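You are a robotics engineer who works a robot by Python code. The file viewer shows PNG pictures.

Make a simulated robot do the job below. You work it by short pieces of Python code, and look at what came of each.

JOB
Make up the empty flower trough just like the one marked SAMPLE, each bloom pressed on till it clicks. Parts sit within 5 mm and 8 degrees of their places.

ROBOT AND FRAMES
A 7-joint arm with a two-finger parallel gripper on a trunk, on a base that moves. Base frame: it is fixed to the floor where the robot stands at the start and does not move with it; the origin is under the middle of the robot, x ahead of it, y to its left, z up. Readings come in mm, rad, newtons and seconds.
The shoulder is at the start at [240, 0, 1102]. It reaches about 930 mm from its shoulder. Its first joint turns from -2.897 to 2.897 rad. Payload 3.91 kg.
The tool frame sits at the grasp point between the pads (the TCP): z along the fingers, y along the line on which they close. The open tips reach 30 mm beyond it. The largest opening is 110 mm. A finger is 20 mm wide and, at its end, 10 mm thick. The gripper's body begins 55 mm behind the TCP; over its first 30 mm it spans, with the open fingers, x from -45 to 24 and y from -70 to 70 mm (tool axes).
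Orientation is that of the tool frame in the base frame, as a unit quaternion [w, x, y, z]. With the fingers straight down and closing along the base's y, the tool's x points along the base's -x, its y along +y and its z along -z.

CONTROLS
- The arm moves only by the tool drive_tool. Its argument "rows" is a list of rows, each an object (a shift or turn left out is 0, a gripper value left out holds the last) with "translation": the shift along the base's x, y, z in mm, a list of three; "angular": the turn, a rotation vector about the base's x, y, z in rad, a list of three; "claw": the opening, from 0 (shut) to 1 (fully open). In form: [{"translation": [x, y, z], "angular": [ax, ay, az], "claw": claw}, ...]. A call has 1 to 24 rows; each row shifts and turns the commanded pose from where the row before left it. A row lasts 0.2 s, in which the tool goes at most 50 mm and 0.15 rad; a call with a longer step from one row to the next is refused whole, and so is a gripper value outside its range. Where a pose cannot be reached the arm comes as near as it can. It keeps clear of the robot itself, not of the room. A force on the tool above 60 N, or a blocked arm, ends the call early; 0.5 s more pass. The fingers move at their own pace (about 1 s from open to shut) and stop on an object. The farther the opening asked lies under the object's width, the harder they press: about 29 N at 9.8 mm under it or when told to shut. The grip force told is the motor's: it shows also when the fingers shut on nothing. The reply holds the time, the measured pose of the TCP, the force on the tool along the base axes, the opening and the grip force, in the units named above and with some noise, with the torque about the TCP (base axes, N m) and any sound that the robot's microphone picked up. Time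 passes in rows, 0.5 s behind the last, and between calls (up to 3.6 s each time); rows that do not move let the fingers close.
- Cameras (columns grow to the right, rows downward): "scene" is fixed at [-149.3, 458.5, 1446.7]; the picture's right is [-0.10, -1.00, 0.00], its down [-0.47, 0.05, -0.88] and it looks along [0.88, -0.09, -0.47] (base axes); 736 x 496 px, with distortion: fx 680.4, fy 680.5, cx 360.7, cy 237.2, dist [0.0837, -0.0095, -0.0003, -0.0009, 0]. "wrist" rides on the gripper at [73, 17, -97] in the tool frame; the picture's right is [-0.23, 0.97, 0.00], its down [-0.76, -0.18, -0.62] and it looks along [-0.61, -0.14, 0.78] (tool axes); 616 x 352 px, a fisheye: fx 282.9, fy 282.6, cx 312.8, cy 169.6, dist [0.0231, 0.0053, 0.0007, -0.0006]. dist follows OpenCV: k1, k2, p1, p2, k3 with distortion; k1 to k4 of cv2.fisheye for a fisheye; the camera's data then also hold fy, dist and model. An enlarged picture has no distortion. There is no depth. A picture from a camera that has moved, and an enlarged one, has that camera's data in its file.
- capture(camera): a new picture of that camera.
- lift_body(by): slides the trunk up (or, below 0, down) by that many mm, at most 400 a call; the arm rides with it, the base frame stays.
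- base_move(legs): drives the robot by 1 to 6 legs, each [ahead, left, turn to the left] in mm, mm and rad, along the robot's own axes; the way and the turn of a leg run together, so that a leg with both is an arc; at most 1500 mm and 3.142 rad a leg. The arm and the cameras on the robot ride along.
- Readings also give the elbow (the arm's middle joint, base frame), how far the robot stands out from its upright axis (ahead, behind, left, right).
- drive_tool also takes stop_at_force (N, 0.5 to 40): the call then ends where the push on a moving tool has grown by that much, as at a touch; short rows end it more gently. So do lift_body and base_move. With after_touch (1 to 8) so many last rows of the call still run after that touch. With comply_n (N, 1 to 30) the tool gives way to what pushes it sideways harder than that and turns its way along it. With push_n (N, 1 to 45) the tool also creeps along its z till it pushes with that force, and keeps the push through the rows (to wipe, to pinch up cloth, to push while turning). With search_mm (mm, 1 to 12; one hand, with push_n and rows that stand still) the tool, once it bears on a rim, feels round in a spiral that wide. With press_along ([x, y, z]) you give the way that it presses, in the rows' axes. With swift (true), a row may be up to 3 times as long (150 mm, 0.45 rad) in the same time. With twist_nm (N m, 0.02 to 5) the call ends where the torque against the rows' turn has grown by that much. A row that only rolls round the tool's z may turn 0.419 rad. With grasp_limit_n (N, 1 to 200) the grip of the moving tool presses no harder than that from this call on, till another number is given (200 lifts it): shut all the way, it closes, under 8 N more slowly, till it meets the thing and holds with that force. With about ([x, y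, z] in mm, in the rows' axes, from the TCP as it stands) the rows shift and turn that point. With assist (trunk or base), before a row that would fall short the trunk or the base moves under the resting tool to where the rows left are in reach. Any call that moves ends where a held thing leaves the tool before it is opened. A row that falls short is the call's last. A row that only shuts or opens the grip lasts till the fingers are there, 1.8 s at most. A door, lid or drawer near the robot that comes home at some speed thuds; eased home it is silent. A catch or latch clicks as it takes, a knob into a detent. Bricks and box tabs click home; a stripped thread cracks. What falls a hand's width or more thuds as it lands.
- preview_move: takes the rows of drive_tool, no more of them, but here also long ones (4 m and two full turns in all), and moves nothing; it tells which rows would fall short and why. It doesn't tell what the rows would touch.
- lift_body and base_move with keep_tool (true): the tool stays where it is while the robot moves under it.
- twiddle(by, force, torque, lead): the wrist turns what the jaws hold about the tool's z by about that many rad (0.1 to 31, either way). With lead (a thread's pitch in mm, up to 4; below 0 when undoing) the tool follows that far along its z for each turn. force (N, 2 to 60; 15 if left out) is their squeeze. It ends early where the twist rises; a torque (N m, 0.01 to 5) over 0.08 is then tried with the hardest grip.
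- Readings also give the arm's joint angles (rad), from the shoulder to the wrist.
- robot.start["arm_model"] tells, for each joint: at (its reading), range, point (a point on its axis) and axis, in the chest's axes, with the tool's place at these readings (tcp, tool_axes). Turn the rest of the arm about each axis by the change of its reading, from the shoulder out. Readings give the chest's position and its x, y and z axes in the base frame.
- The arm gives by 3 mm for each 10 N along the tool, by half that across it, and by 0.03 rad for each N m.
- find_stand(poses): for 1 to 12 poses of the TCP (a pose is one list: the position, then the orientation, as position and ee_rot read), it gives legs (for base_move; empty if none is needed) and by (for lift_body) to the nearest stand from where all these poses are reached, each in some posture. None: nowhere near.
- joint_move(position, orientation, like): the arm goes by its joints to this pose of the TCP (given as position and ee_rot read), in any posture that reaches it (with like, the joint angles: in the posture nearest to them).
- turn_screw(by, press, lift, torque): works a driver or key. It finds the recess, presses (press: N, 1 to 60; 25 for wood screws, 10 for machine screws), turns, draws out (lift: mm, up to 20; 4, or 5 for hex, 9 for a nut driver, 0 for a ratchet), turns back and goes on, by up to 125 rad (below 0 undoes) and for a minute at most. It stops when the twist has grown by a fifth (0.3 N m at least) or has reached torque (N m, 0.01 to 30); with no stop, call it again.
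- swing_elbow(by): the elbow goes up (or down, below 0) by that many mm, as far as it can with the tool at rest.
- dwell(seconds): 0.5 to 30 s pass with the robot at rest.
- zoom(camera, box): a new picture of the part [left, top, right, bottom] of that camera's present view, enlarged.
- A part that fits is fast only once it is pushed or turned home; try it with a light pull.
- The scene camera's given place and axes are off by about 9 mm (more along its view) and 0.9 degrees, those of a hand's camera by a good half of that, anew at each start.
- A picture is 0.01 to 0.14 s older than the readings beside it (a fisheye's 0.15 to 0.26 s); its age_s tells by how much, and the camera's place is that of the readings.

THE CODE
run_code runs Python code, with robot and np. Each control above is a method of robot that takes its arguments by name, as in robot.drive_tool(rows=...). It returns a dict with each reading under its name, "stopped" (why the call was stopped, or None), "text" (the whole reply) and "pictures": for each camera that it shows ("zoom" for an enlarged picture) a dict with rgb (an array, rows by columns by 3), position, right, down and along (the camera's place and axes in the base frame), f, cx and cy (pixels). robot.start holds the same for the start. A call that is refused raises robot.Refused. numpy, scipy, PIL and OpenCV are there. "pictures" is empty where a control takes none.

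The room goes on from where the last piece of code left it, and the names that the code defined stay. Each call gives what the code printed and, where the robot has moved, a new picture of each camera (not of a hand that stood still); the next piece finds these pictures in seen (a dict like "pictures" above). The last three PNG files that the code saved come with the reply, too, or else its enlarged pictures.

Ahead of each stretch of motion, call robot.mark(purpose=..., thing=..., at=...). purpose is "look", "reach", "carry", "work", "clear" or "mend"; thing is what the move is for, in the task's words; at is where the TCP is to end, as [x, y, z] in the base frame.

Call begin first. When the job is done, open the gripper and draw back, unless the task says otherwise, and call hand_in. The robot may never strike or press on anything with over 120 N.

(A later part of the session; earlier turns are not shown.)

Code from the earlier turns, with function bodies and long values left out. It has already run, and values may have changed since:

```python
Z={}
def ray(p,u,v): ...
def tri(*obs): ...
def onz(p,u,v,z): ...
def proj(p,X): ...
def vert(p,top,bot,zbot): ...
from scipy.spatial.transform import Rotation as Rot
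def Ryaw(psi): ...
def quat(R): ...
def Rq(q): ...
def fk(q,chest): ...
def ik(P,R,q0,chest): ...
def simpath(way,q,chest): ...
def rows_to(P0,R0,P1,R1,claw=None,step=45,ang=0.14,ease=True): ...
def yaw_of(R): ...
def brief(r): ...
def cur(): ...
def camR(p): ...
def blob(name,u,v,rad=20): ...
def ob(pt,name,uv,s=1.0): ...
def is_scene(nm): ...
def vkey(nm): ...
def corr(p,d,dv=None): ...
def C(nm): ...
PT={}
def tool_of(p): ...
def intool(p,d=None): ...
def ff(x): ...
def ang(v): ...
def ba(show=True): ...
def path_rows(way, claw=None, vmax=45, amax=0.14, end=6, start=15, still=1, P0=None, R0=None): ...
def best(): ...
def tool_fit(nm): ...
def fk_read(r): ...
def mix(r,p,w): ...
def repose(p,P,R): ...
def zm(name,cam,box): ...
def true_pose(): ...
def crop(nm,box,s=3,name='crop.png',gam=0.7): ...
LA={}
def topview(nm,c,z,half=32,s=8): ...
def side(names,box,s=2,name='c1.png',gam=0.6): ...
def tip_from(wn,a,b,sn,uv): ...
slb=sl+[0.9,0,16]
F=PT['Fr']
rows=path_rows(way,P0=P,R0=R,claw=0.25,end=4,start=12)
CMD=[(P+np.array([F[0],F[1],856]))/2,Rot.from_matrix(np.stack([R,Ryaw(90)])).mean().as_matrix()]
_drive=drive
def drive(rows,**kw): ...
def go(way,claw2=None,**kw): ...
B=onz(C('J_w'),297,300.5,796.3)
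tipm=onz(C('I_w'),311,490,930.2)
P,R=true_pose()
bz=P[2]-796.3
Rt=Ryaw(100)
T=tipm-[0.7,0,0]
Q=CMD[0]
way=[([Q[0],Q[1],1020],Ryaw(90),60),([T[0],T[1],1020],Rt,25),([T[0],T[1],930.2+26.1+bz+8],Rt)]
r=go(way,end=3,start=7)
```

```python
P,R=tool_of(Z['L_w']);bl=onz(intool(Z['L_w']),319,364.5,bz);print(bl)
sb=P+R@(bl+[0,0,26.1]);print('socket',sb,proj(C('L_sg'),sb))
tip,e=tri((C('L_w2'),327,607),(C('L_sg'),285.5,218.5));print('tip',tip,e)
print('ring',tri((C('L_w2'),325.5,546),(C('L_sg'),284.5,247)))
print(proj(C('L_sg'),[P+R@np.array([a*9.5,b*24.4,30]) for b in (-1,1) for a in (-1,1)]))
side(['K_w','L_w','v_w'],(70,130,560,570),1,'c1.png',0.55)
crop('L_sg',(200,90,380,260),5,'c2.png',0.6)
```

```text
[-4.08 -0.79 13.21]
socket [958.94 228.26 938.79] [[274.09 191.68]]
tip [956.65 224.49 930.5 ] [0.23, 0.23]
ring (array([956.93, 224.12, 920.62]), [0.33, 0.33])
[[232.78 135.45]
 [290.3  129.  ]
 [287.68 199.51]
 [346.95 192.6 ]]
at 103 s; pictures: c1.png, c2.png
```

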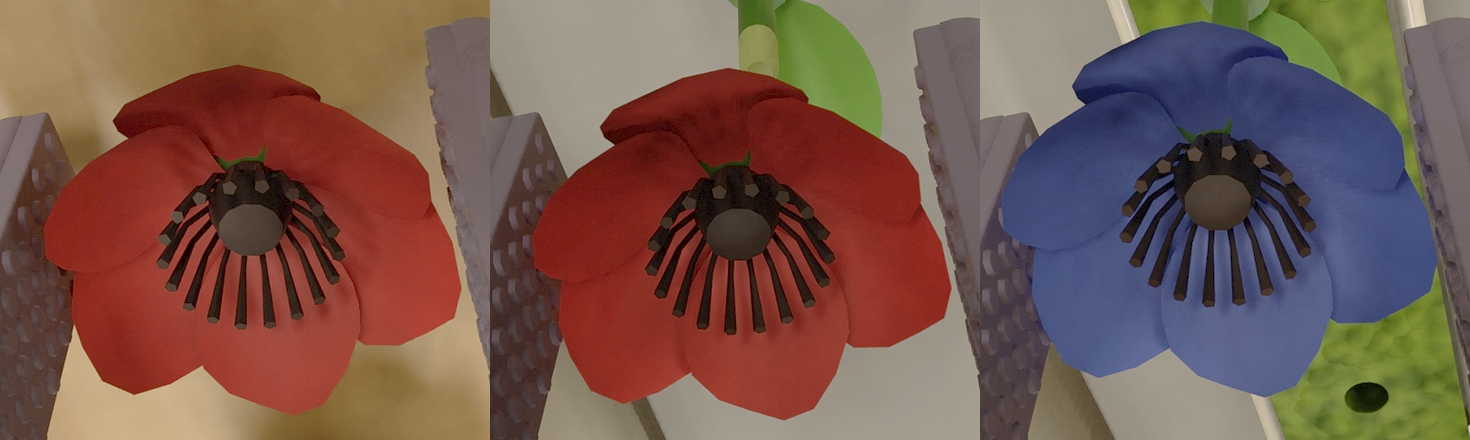

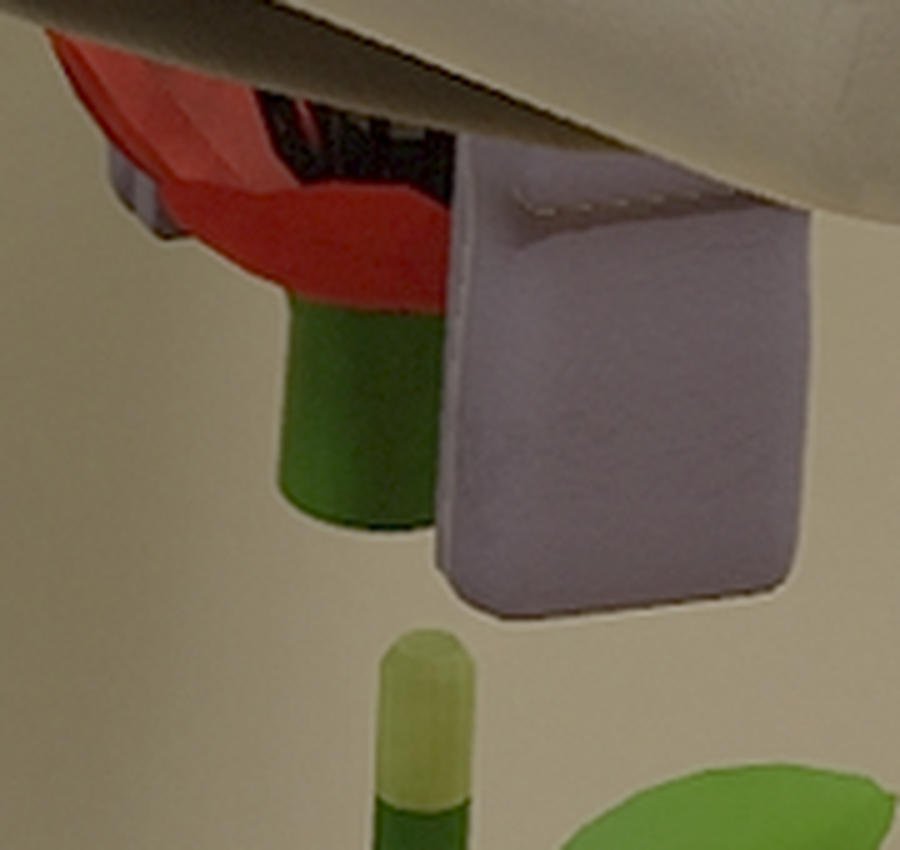

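```python
r=drive([{'translation':[-1.7,-2.3,-3]},{'translation':[-0.8,-1.1,-2]},{}])
zm('M_w2','wrist',[265,35,345,115]);zm('M_sg','scene',[380,160,504,244]);
P,R=tool_of(Z['M_w2']);blb=bl+[0.5,0,26.1];sb=P+R@blb;print('socket',sb,proj(C('M_sg'),sb))
print(proj(C('M_w2'),[[956.93,224.12,920.62],tip]))
crop('M_sg',(200,90,380,260),5,'c1.png',0.6);crop('M_w2',(0,0,616,616),1,'c2.png',0.7)
```

```text
t 103.4 P [956.9, 220.4, 974.8] yaw 99.7 z [0.005, -0.004, -1.0] F [0.0, 0.1, 0.2] T [0.0, -0.01, 0.01] open 48.5 g 13.8 elbow [611.4, 334.1, 1185.5] stopped None ["joints allow a turn about the tool's z of: [1.92, -4.014]"]
socket [957.   223.53 934.33] [[289.67 206.97]]
[[302.43 623.31]
 [303.26 687.39]]
at 103 s; pictures: scene, wrist, c1.png, c2.png
```

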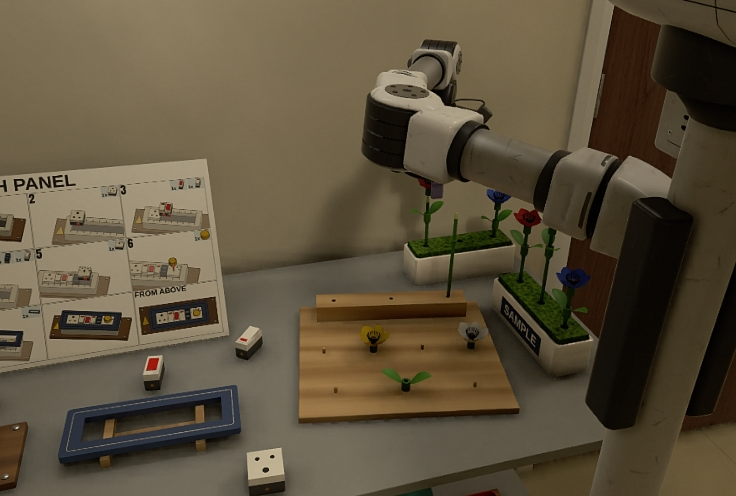

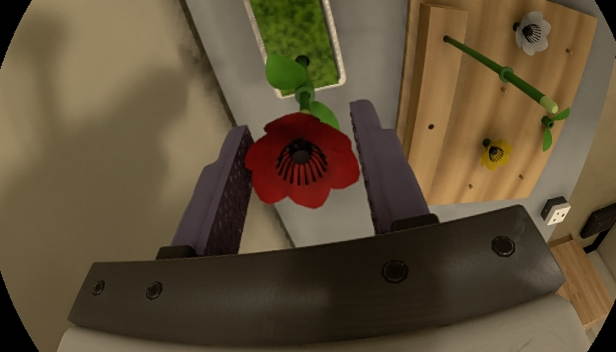

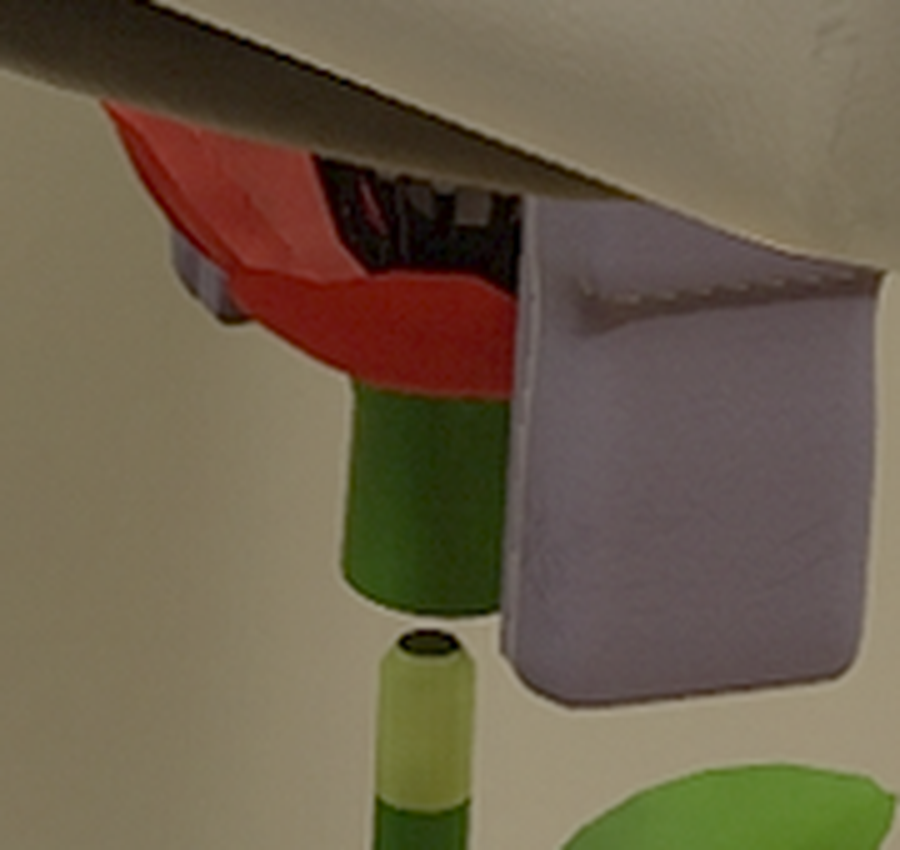

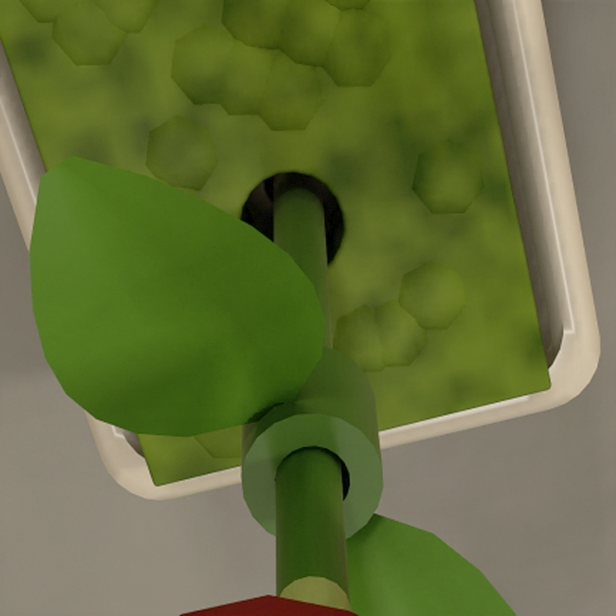

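```python
robot.mark(purpose='work',thing='red bloom',at=[961,218,960])
rows=[{'translation':[-1.1,1.0,-1]},{'translation':[0,0,-3]},{'translation':[0,0,-3]},{'translation':[1.5,-1,-1.5]},{'translation':[3,-2,-1.5]}]+[{'translation':[0,0,-2]}]*3+[{'translation':[0,0,-1]},{}]
r=drive(rows,stop_at_force=7)
P,R=true_pose();print(P,R[:2,2]*1000,'socket',P+R@blb)
zm('N_w','wrist',[220,45,380,225]);zm('y0','scene',[390,180,470,255]);
```

```text
t 105.6 P [961.0, 218.5, 959.9] yaw 99.8 z [0.0, -0.006, -1.0] F [-1.7, -1.0, 4.8] T [-0.01, 0.16, 0.0] open 48.5 g 14.0 elbow [616.5, 330.9, 1179.9] stopped None ["joints allow a turn about the tool's z of: [1.92, -4.014]", 'heard: snap']
[960.63 218.87 958.56] [-0.72 -4.46] socket [960.78 222.35 919.23]
at 106 s; pictures: scene, wrist, 276_zoom.png, 277_zoom.png
```

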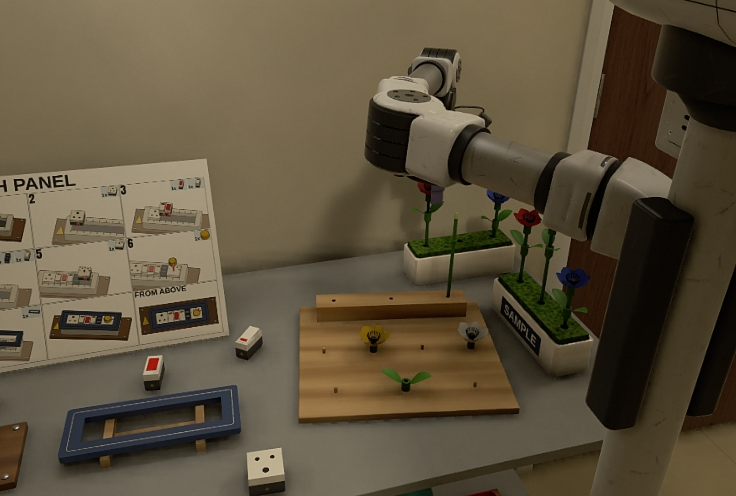

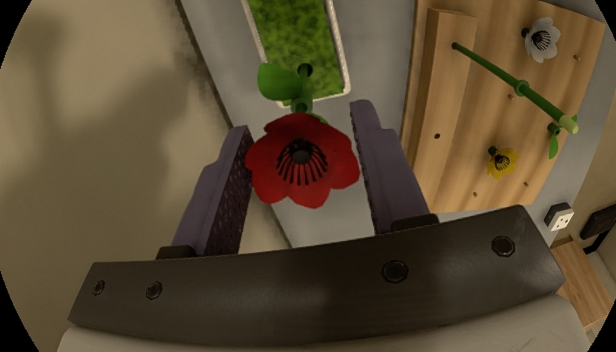

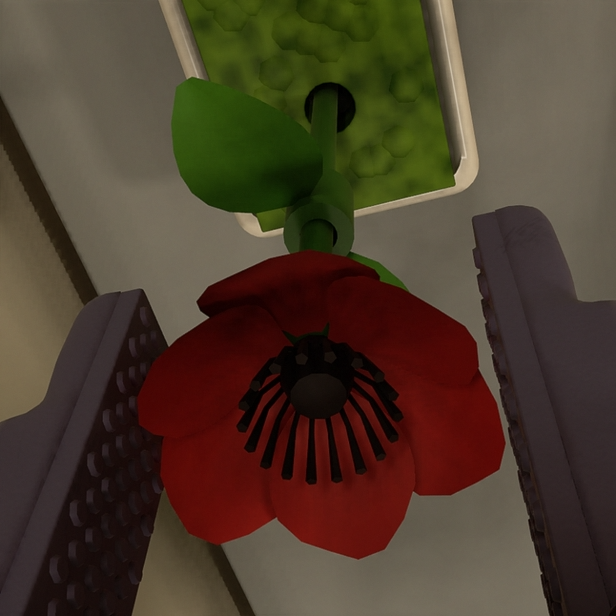

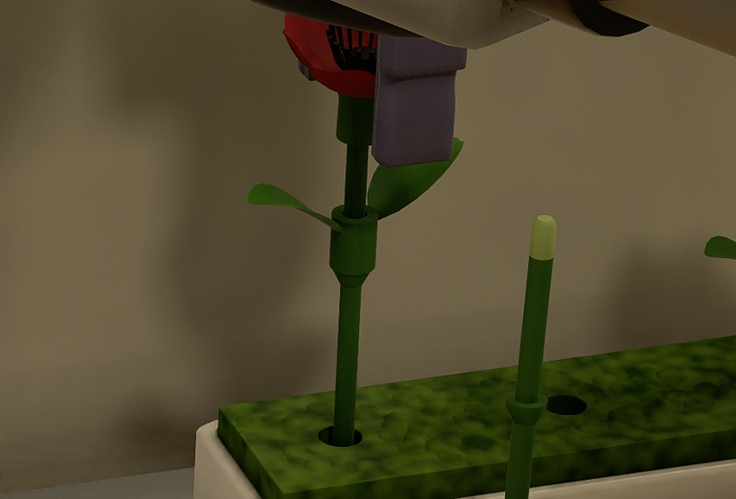

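```python
print('mat level',tri((C('N_w'),326,104),(C('y0'),344,437)),'hole',tri((C('N_w'),329.5,107),(C('y0'),340,436)),'sleeve top',tri((C('N_w'),317,236),(C('y0'),355,213)))
print('leaf',onz(C('y0'),248,197,910.3),onz(C('y0'),463,141,910.3),ang(onz(C('y0'),248,197,910.3)-onz(C('y0'),463,141,910.3)),tri((C('N_w'),183,80),(C('y0'),463,141)))
r=drive([{'translation':[0,-0.3,3]},{'translation':[0,-0.3,3]},{}],stop_at_force=3)
P,R=true_pose();print(P,R[:2,2]*1000,'socket',P+R@blb)
zm('O_w','wrist',[220,45,380,225]);zm('y1','scene',[390,180,470,255]);
side(['y0','y1'],(230,60,480,470));crop('O_w',(0,0,616,616),1,'c2.png',0.7)
```

```text
mat level (array([961.75, 221.31, 825.39]), [0.2, 0.2]) hole (array([961.07, 222.28, 825.97]), [0.18, 0.18]) sleeve top (array([962.1 , 221.85, 896.85]), [0.14, 0.14])
leaf [947.33 255.04 910.3 ] [977.78 188.64 910.3 ] 114.63695646208696 (array([978.77, 188.86, 910.06]), [0.48, 0.48])
t 106.6 P [959.4, 218.1, 963.1] yaw 99.8 z [-0.004, -0.005, -1.0] F [-1.4, 0.2, 0.0] T [-0.02, 0.17, 0.0] open 48.5 g 13.8 elbow [613.3, 331.3, 1180.3] stopped None ["joints allow a turn about the tool's z of: [1.92, -4.014]"]
[960.28 218.35 962.41] [-1.48 -4.09] socket [960.4  221.85 923.08]
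at 107 s; pictures: scene, wrist, c1.png, c2.png
```

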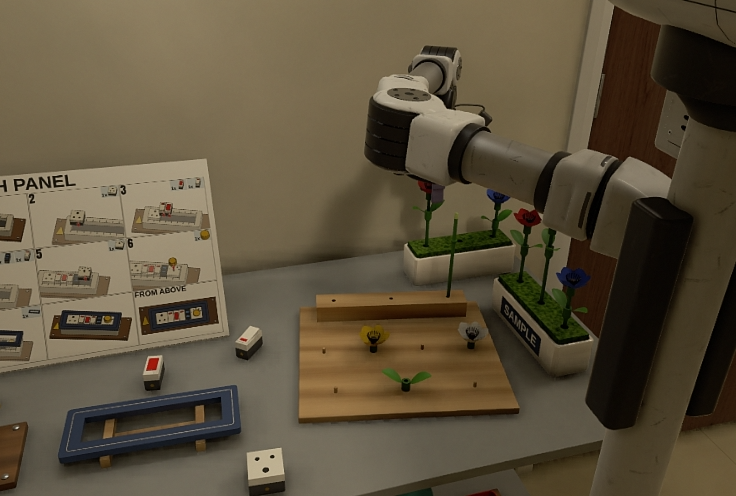

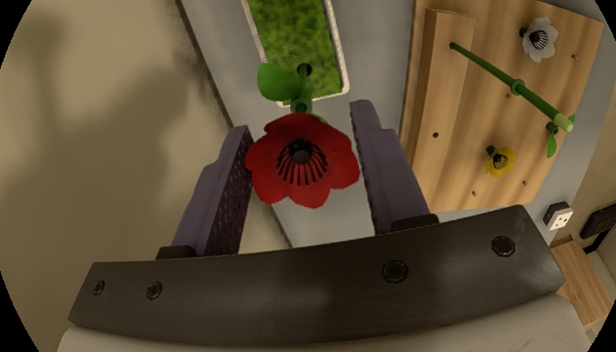

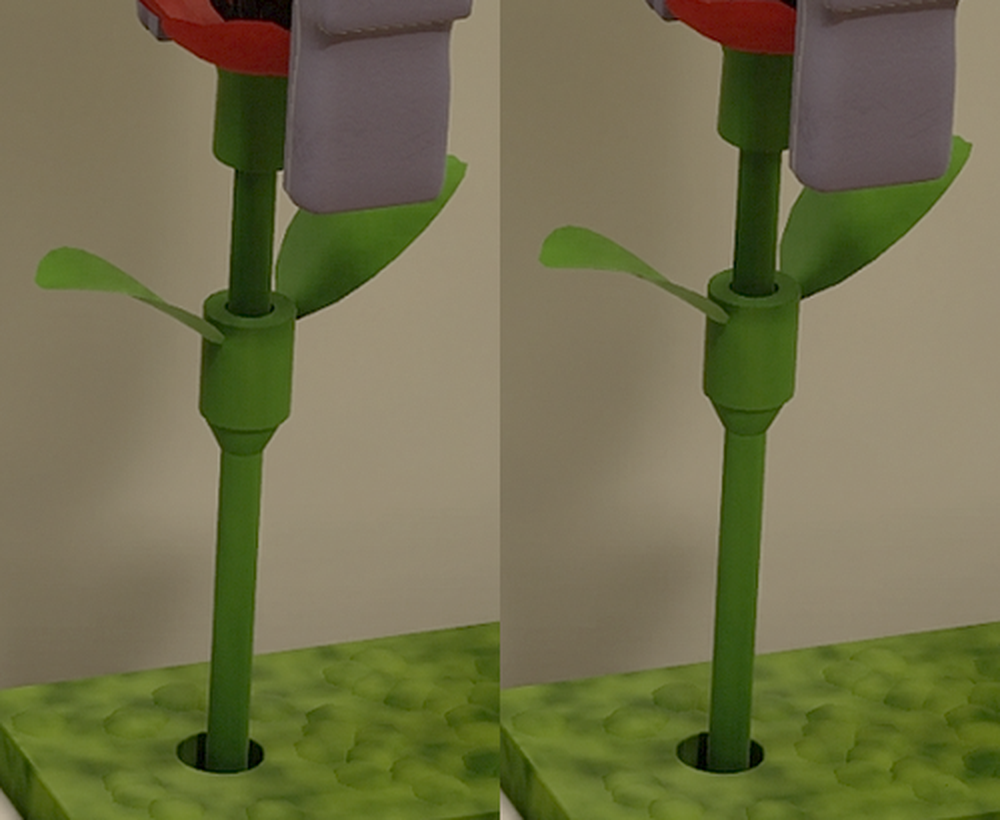

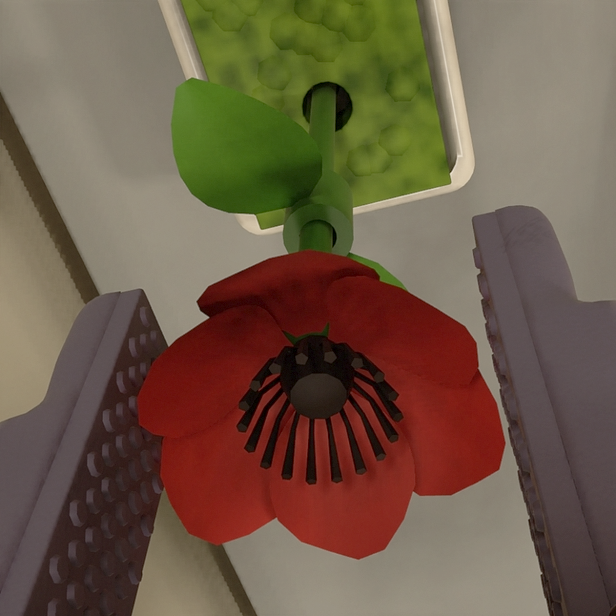

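```python
r=drive([{'translation':[-0.3,0,-2.8]},{'translation':[0,0,-1]},{},{'claw':0.62}])
P,R=true_pose();print(P)
zm('P_w','wrist',[220,45,380,225])
robot.mark(purpose='reach',thing='tall stem',at=[822,207,946])
Q=CMD[0]
way=[([Q[0],Q[1],1030],Ryaw(100),22),([823,206,1030],Ryaw(52),12),([823,206,1003],Ryaw(50))]
r=go(way,claw=0.62,claw2=(5,0.27),end=4,start=12)
zm('Q_w','wrist',[250,30,360,140]);
zm('Q_sg','scene',[400,215,524,305]);
print(proj(C('Q_w'),PT['Bt']))
```

```text
t 107.9 P [960.3, 218.6, 959.6] yaw 99.8 z [-0.0, 0.006, -1.0] F [-0.1, 0.8, -0.7] T [-0.02, -0.02, -0.01] open 68.4 g 0.0 elbow [614.1, 330.4, 1178.7] stopped None ['mean force: [-0.08, 0.2, 0.66]', "joints allow a turn about the tool's z of: [1.92, -4.014]"]
[960.07 218.2  958.39]
t 110.7 P [824.7, 206.7, 1001.5] yaw 50.2 z [-0.001, -0.003, -1.0] F [0.2, -0.4, -0.8] T [0.01, -0.01, -0.01] open 29.4 g 0.2 elbow [518.7, 400.8, 1195.5] stopped None ["joints allow a turn about the tool's z of: [1.396, -4.712]"]
   true [ 823.79  207.02 1002.23] yaw 50.3 [-0.69 -1.76] err [ 0.79  1.02 -0.77] rows 13
[[330.61  99.31]]
at 111 s; pictures: scene, wrist, 288_zoom.png, 292_zoom.png, 293_zoom.png
```

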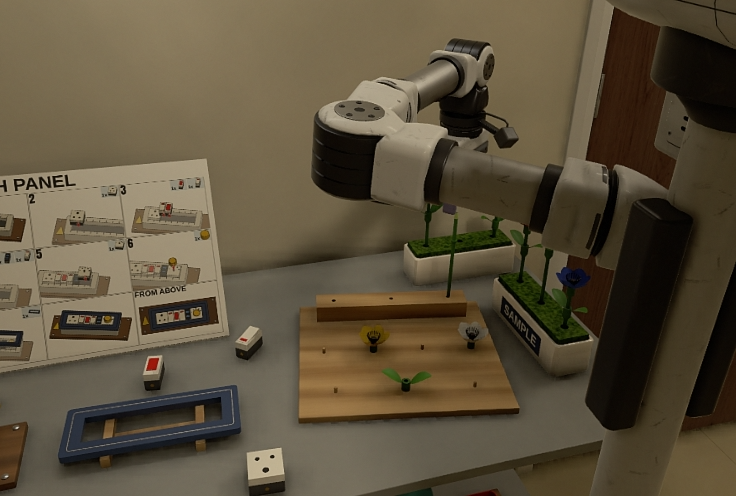

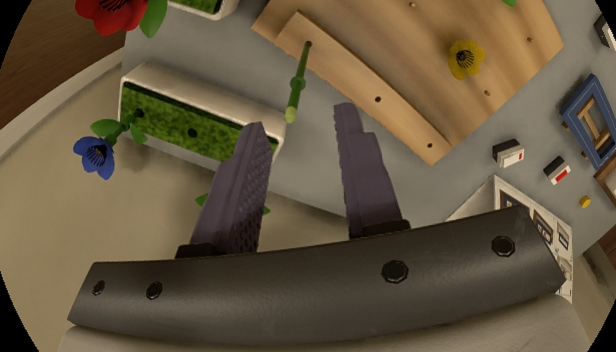

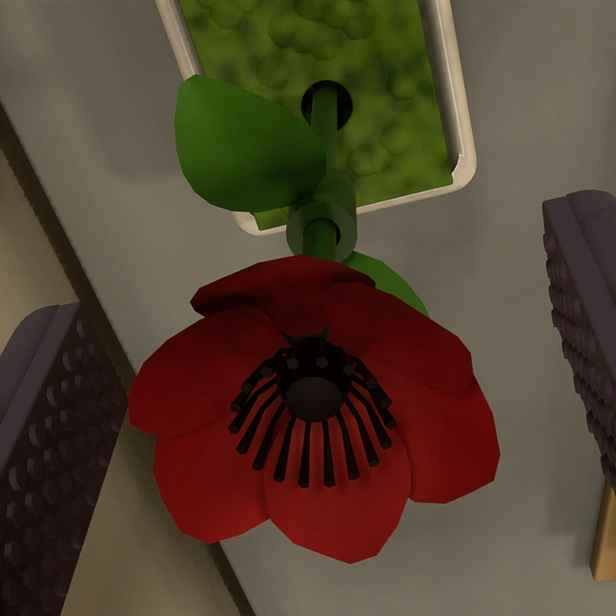

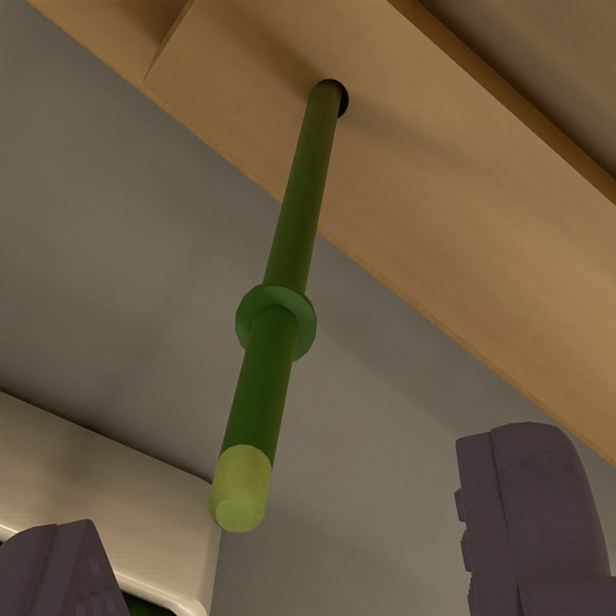

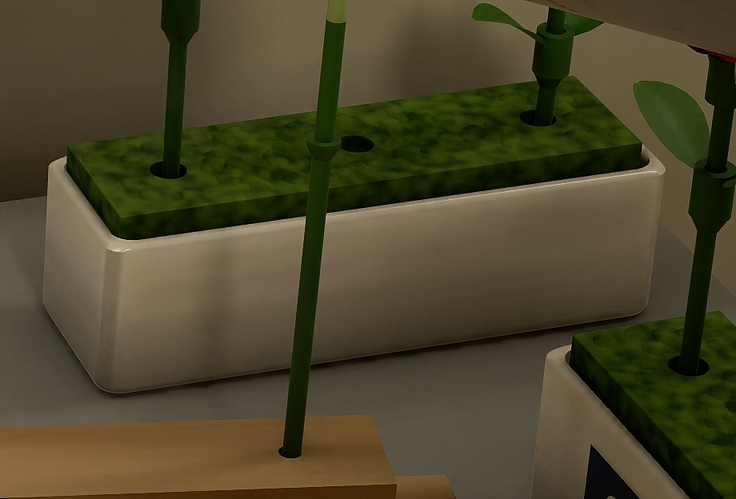

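```python
col,e=tri((C('Q_w'),276,325),(C('Q_sg'),323.5,143));print(col,e)
base,e=tri((C('Q_w'),330,99),(C('Q_sg'),290,452));print(base,e)
tip=onz(C('Q_w'),235,516,col[2]+50);ax=(base-tip)/np.linalg.norm(base-tip);print(tip,ax*1000,Ryaw(50).T@ax*1000)
ps=float(np.clip(ang(ax)-90,40,65));print(ps)
r=go([([base[0]+0.5,base[1]-0.4,945.5],Ryaw(ps))],vmax=25,end=4,still=0)
r=drive([{'claw':0.0}],grasp_limit_n=200)
assert 4<r['opening']<7
P,R=true_pose();print(P,R[:2,2]*1000);fz=P[2]-770
robot.mark(purpose='carry',thing='tall stem',at=[974.4,152.6,951])
T=PT['T2'];Q=CMD[0]
r=go([([Q[0],Q[1],1032],Ryaw(ps),40),([T[0],T[1],1030],Ryaw(70),12),([T[0],T[1],834+fz],Ryaw(70))],start=8,end=3)
zm('R_w','wrist',[270,20,340,90]);
zm('R_sg','scene',[400,180,524,264]);
P,R=tool_of(Z['R_w']);ft=P+R@np.array([0,-0.3,fz]);print(ft,proj(C('R_w'),[ft,T,PT['N2']]),proj(C('R_sg'),[ft,PT['N2']]))
```

```text
[827.07 203.91 908.41] [0.02, 0.02]
[821.34 207.78 800.65] [0.31, 0.31]
[829.5  202.66 958.41] [ -51.64   32.43 -998.14] [  8.35  60.4  998.14]
57.87134343861615
t 112.0 P [822.8, 208.0, 944.1] yaw 57.6 z [0.0, 0.0, -1.0] F [-0.6, 0.2, 0.1] T [0.03, -0.01, -0.02] open 29.4 g 0.0 elbow [514.9, 402.3, 1169.7] stopped None ["joints allow a turn about the tool's z of: [1.396, -4.538]"]
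   true [822.56 207.86 944.61] yaw 57.7 [-0.63 -1.91] err [ 0.72  0.48 -0.89] rows 5
t 112.8 P [821.2, 207.4, 943.9] yaw 57.6 z [0.0, 0.0, -1.0] F [-0.3, -0.5, 0.0] T [0.01, 0.02, -0.01] open 5.4 g 29.1 elbow [517.8, 402.1, 1171.4] stopped None ['mean force: [0.12, 0.18, 0.16]', "joints allow a turn about the tool's z of: [1.396, -4.538]"]
[822.54 207.15 944.37] [ 0.15 -0.68]
t 115.5 P [973.1, 153.9, 1010.3] yaw 69.9 z [0.003, 0.002, -1.0] F [0.2, 0.1, -0.1] T [0.0, 0.01, 0.02] open 5.4 g 29.2 elbow [641.6, 300.2, 1202.0] stopped None ["joints allow a turn about the tool's z of: [1.571, -4.363]"]
   true [ 973.96  152.37 1009.56] yaw 69.9 [2.6  0.44] err [-0.43 -0.23  1.19] rows 12
[974.7  152.35 835.19] [[318.18 303.82]
 [324.27 252.6 ]
 [327.17 291.91]] [[361.06 335.28]
 [354.45 361.46]]
at 116 s; pictures: scene, wrist, 304_zoom.png, 305_zoom.png
```

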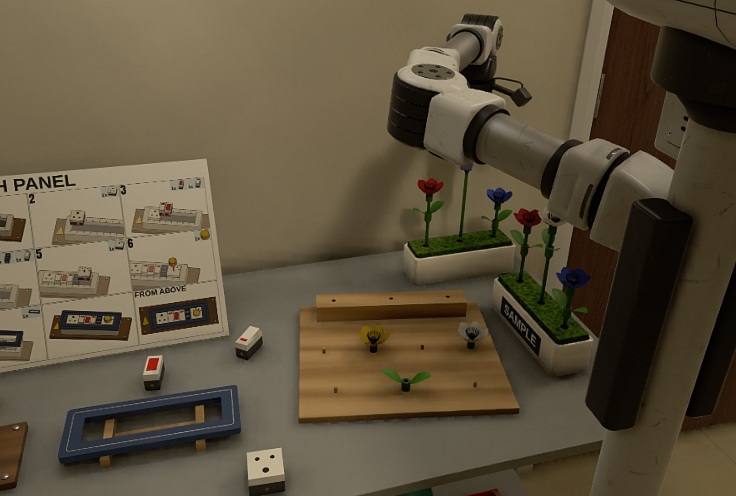

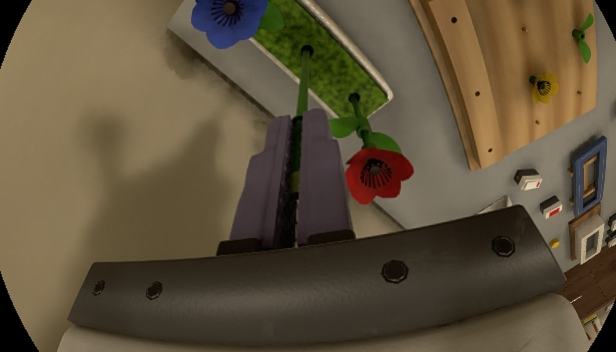

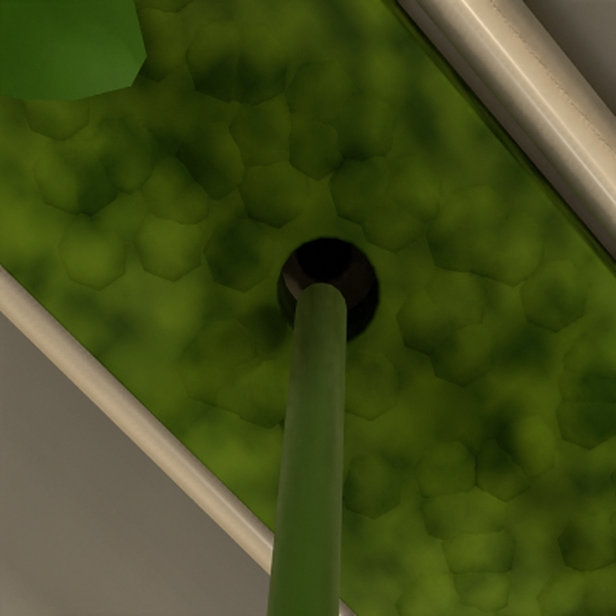

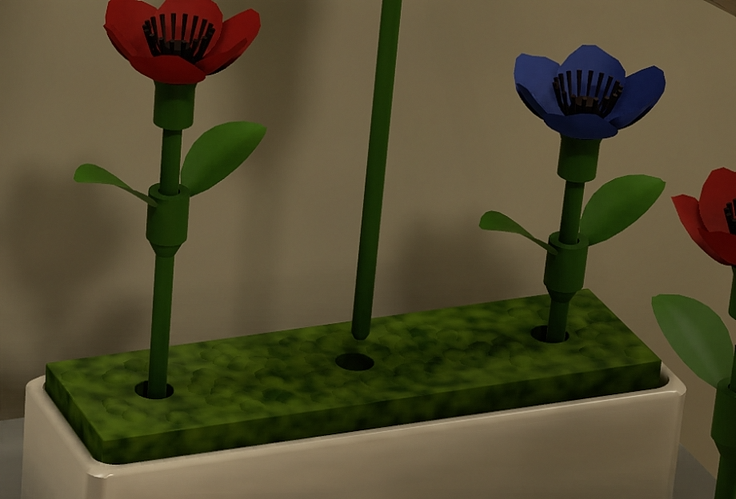

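```python
zm('R_red','wrist',[325,85,420,210]);
ft,e=tri((C('R_w'),322,300),(C('R_sg'),360.5,336.5));ftl=R.T@(ft-P);print(ft,e,ftl)
H=onz(C('R_w'),325,252,811.8);d=(H+PT['T2'])/2-ft;print(H,d)
rows=[{'translation':[d[0],d[1],-4.9]}]+[{'translation':[0,0,-5]}]*10+[{'translation':[0,0,-3]},{'translation':[0,0,-2]},{'translation':[0,0,-1]},{}]
r=drive(rows,stop_at_force=4)
P,R=true_pose();print(P,R[:2,2]*1000,'foot',P+R@ftl)
zm('S_w','wrist',[265,40,345,125]);
zm('S_sg','scene',[400,170,524,254]);
```

```text
[974.19 152.46 834.95] [0.18, 0.18] [  0.07   0.22 174.62]
[974.27 152.6  811.8 ] [  0.14   0.14 -23.14]
t 119.0 P [974.8, 151.6, 949.8] yaw 70.0 z [0.0, 0.0, -1.0] F [0.8, -1.0, 0.4] T [0.01, 0.01, -0.03] open 5.4 g 29.0 elbow [644.5, 299.5, 1172.2] stopped stopped in row 15: the force on the tool changed by as much as was asked; the commanded pose now lies on the row's line, as far along as the tool got ["joints allow a turn about the tool's z of: [1.571, -4.363]", "stopped in row 15: the force on the tool changed by as much as was asked; the commanded pose now lies on the row's line, as far along as the tool got"]
[974.26 152.33 949.85] [-2.38 -0.56] foot [973.61 152.25 775.23]
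at 119 s; pictures: scene, wrist, 307_zoom.png, 311_zoom.png, 312_zoom.png
```

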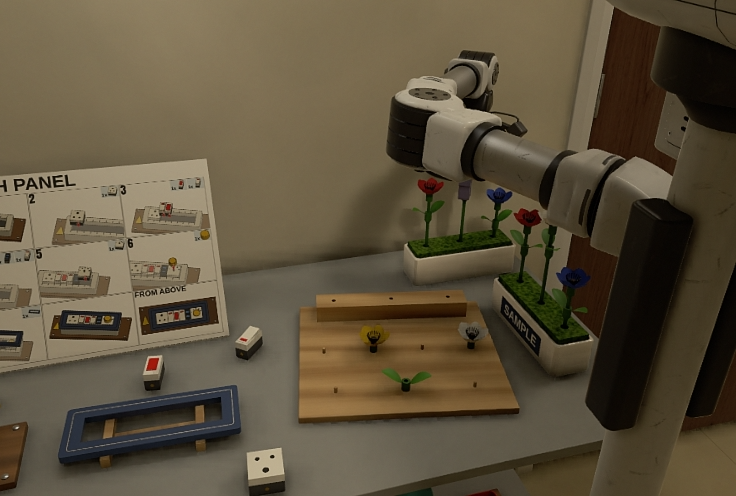

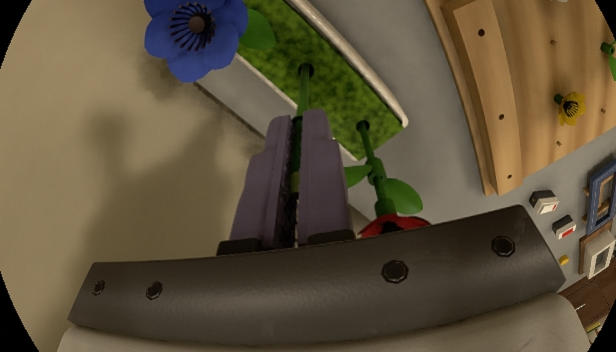

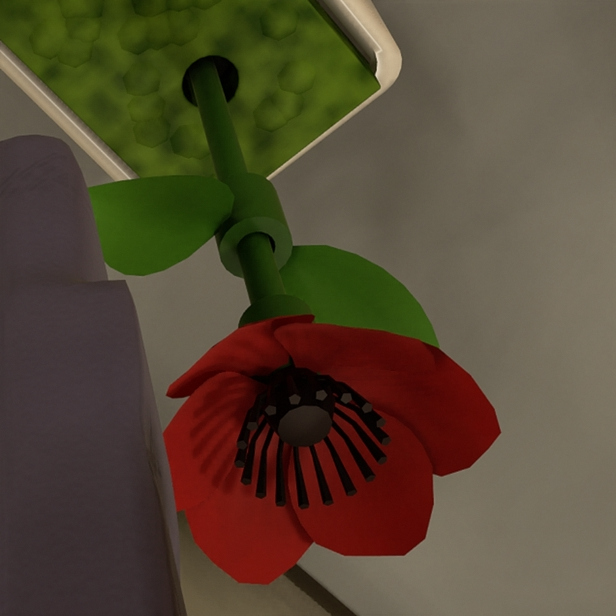

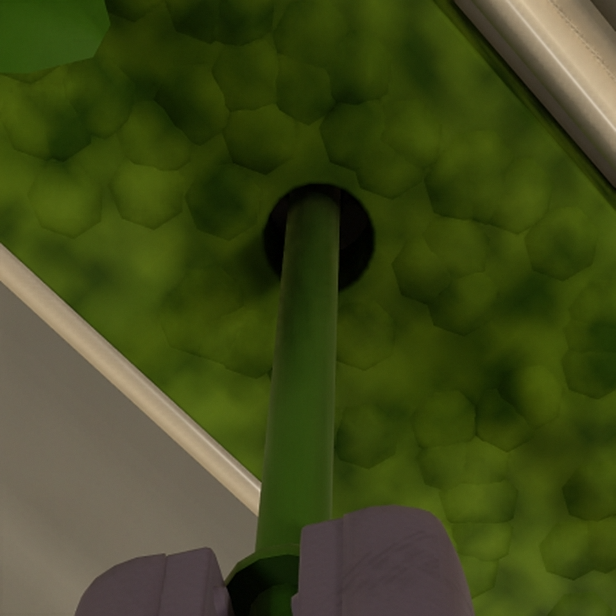

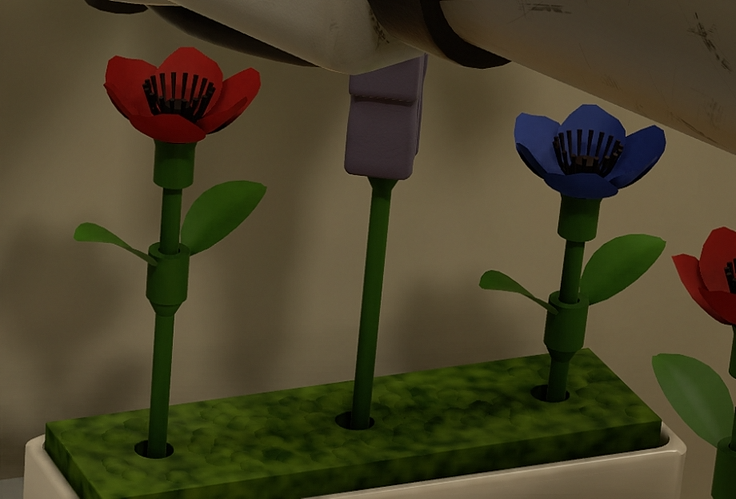

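```python
zm('S_blue','wrist',[140,0,280,90]);
print('red dome',tri((C('R_red'),303,426),(C('R_sg'),178,45)))
robot.mark(purpose='clear',thing='tall stem',at=[974,152,1015])
r=drive([{'claw':0.22}],grasp_limit_n=20)
zm('T_w','wrist',[245,60,355,210]);
L=PT['L2'];a=LA['L2'];Q=CMD[0]
robot.mark(purpose='reach',thing='leaf pair',at=[L[0],L[1],806])
way=[([Q[0],Q[1],1035],Ryaw(70),30),([800,232,1020],Ryaw(73),60),([L[0],L[1],905],Ryaw(a),35),([L[0],L[1],842],Ryaw(a))]
r=go(way,claw=0.24,end=4,start=12)
zm('U_w','wrist',[230,30,380,180]);
print(proj(C('U_w'),L))
```

```text
red dome (array([961.78, 221.59, 946.94]), [0.43, 0.43])
t 119.7 P [974.8, 151.6, 949.8] yaw 70.0 z [0.0, 0.0, -1.0] F [0.5, 0.3, -0.2] T [0.03, -0.02, 0.0] open 23.9 g 0.1 elbow [644.5, 299.5, 1172.2] stopped None ['mean force: [0.03, -0.07, 0.01]', "joints allow a turn about the tool's z of: [1.571, -4.363]"]
t 123.6 P [622.7, 310.8, 841.3] yaw 76.8 z [-0.001, 0.002, -1.0] F [0.0, -0.1, 0.4] T [0.0, 0.0, 0.0] open 27.4 g 0.1 elbow [289.7, 427.7, 1132.2] stopped None ["joints allow a turn about the tool's z of: [1.571, -4.538]"]
   true [622.62 310.56 841.05] yaw 76.7 [-2.33  0.07] err [-1.   -1.65 -0.95] rows 18
[[303.3  355.62]]
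at 124 s; pictures: scene, wrist, 314_zoom.png, 317_zoom.png, 321_zoom.png
```

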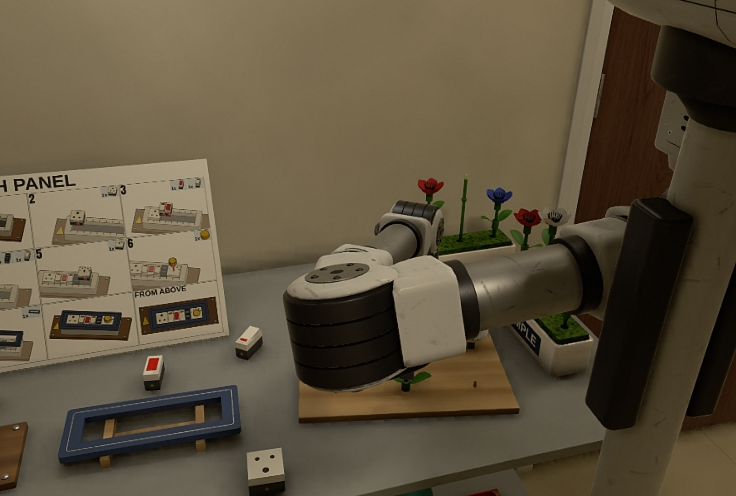

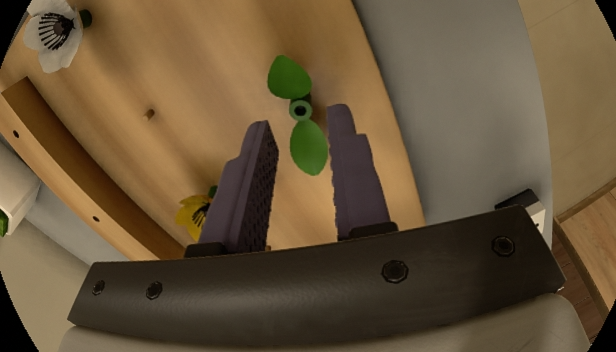

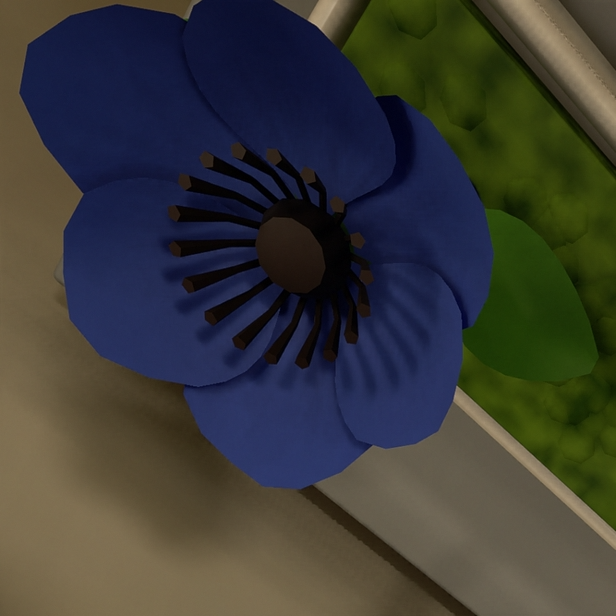

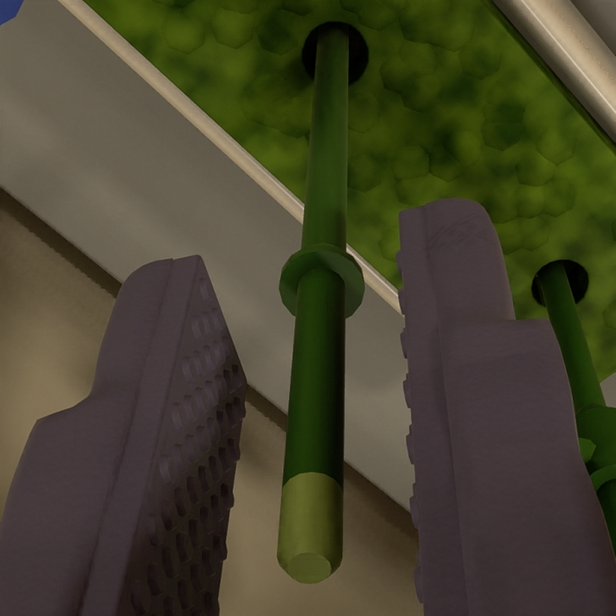

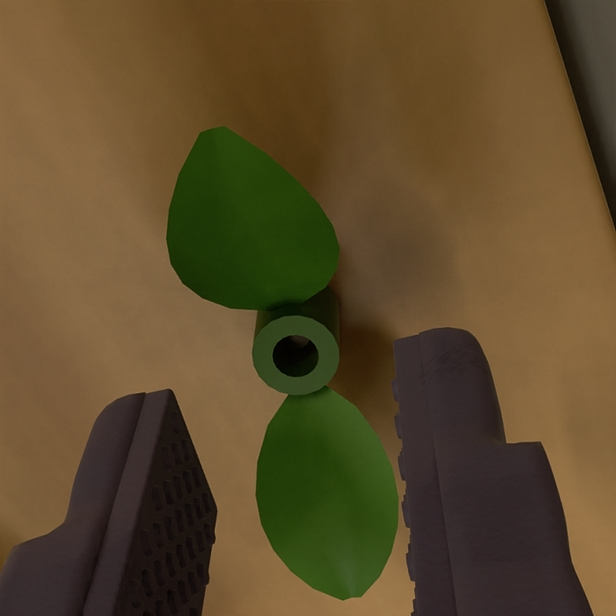

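```python
zm('U_sg','scene',[400,160,524,244]);
print('blue dome',tri((C('S_blue'),290,255),(C('S_sg'),586,162)))
L=onz(C('U_w'),296,355.5,786.3);A,B=onz(C('U_w'),212,129,800.5),onz(C('U_w'),352,599,800.5);a=ang(B-A);print(L,a)
tipt=onz(C('T_w'),310,568,965.2);print('tip',tipt,proj(C('U_sg'),tipt))
r=go([([L[0]-0.6,L[1],805.5],Ryaw(a))],vmax=20,end=4,still=0)
r=drive([{'claw':0.0}],grasp_limit_n=20)
assert 10<r['opening']<15
P,R=true_pose();sz=P[2]-786.2;dyaw=a-yaw_of(R);print(P,R[:2,2]*1000,dyaw)
zm('V0_w','wrist',[250,60,350,190]);
```

```text
blue dome (array([984.87,  82.83, 910.97]), [0.1, 0.1])
[624.55 311.65 786.3 ] 76.70695066891264
tip [975.18 153.84 965.2 ] [[387.94  83.61]]
t 124.9 P [622.9, 310.6, 804.5] yaw 76.8 z [-0.001, 0.002, -1.0] F [-0.2, -0.7, 0.5] T [0.0, 0.0, 0.04] open 27.4 g 0.1 elbow [295.4, 424.6, 1110.8] stopped None ["joints allow a turn about the tool's z of: [1.745, -4.712]"]
   true [623.25 311.04 805.03] yaw 76.8 [-1.98  0.78] err [-0.7  -0.6  -0.47] rows 4
t 125.8 P [622.9, 310.6, 804.5] yaw 76.8 z [-0.001, 0.002, -1.0] F [0.7, -0.1, 0.0] T [0.0, -0.03, 0.02] open 12.2 g 17.6 elbow [295.4, 424.6, 1110.8] stopped None ['mean force: [-0.17, -0.14, 0.15]', "joints allow a turn about the tool's z of: [1.745, -4.712]"]
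[623.26 311.04 805.03] [-1.95  0.79] -0.06998443341325356
at 126 s; pictures: scene, wrist, 323_zoom.png, 330_zoom.png
```

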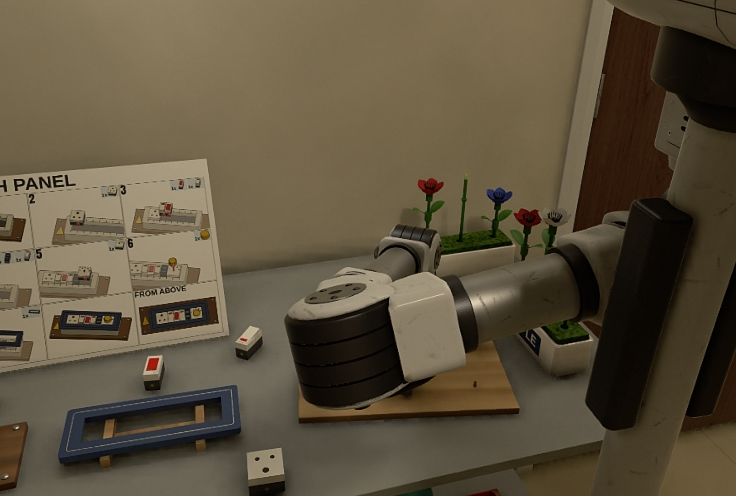

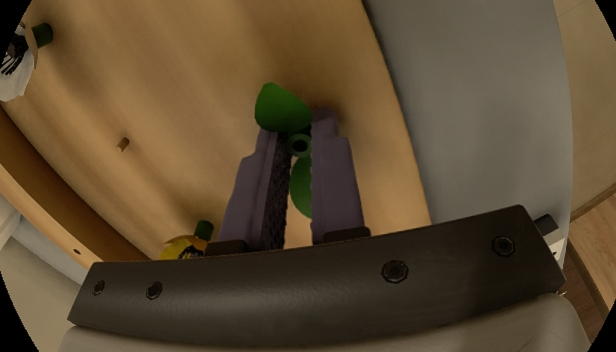

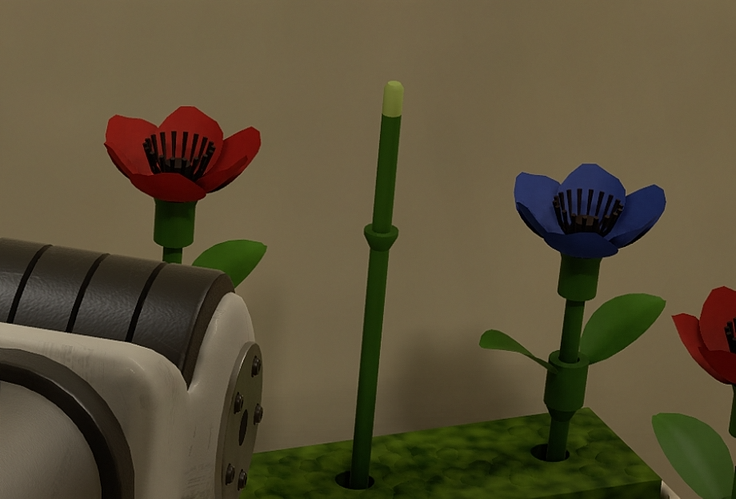

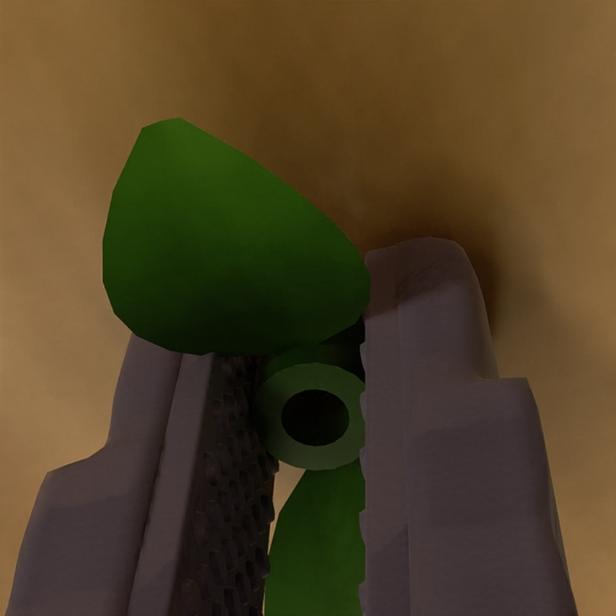

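```python
sl=onz(intool(Z['V0_w']),315,417,sz);print(sl);slb=sl+[0.4,0,16]
tipt=onz(C('U_sg'),394,83.5,965.3);print(tipt)
robot.mark(purpose='carry',thing='leaf pair',at=[974,151,950])
Rt=Ryaw(81);T=np.array([974.6,152,965.3+7])-Rt@slb;Q=CMD[0]
way=[([Q[0],Q[1],915],Ryaw(a),50),([800,232,1035],Ryaw(79),60),([T[0],T[1],1040],Rt,16),(T,Rt)]
r=go(way,end=3,start=8)
zm('V_w','wrist',[250,60,350,190]);
zm('V_sg','scene',[400,140,524,224]);
P,R=tool_of(Z['V_w']);sb=P+R@slb;print('sleeve bottom',sb,proj(C('V_sg'),sb))
crop('V_sg',(330,120,470,250),6,'c1.png',0.6);crop('V_w',(0,0,616,616),1,'c2.png',0.7)
```

```text
[-1.46 -0.66 18.83]
[974.88 152.01 965.3 ]
t 129.9 P [976.3, 150.7, 1009.1] yaw 80.9 z [-0.0, -0.003, -1.0] F [0.1, 0.0, -0.1] T [0.04, 0.03, 0.0] open 12.1 g 16.7 elbow [642.7, 295.5, 1203.8] stopped None ["joints allow a turn about the tool's z of: [1.745, -4.189]"]
   true [ 976.12  151.02 1009.21] yaw 80.9 [ 0.69 -3.91] err [ 2.34 -0.03  2.08] rows 19
sleeve bottom [976.96 151.83 974.38] [[395.64 172.14]]
at 130 s; pictures: scene, wrist, c1.png, c2.png
```

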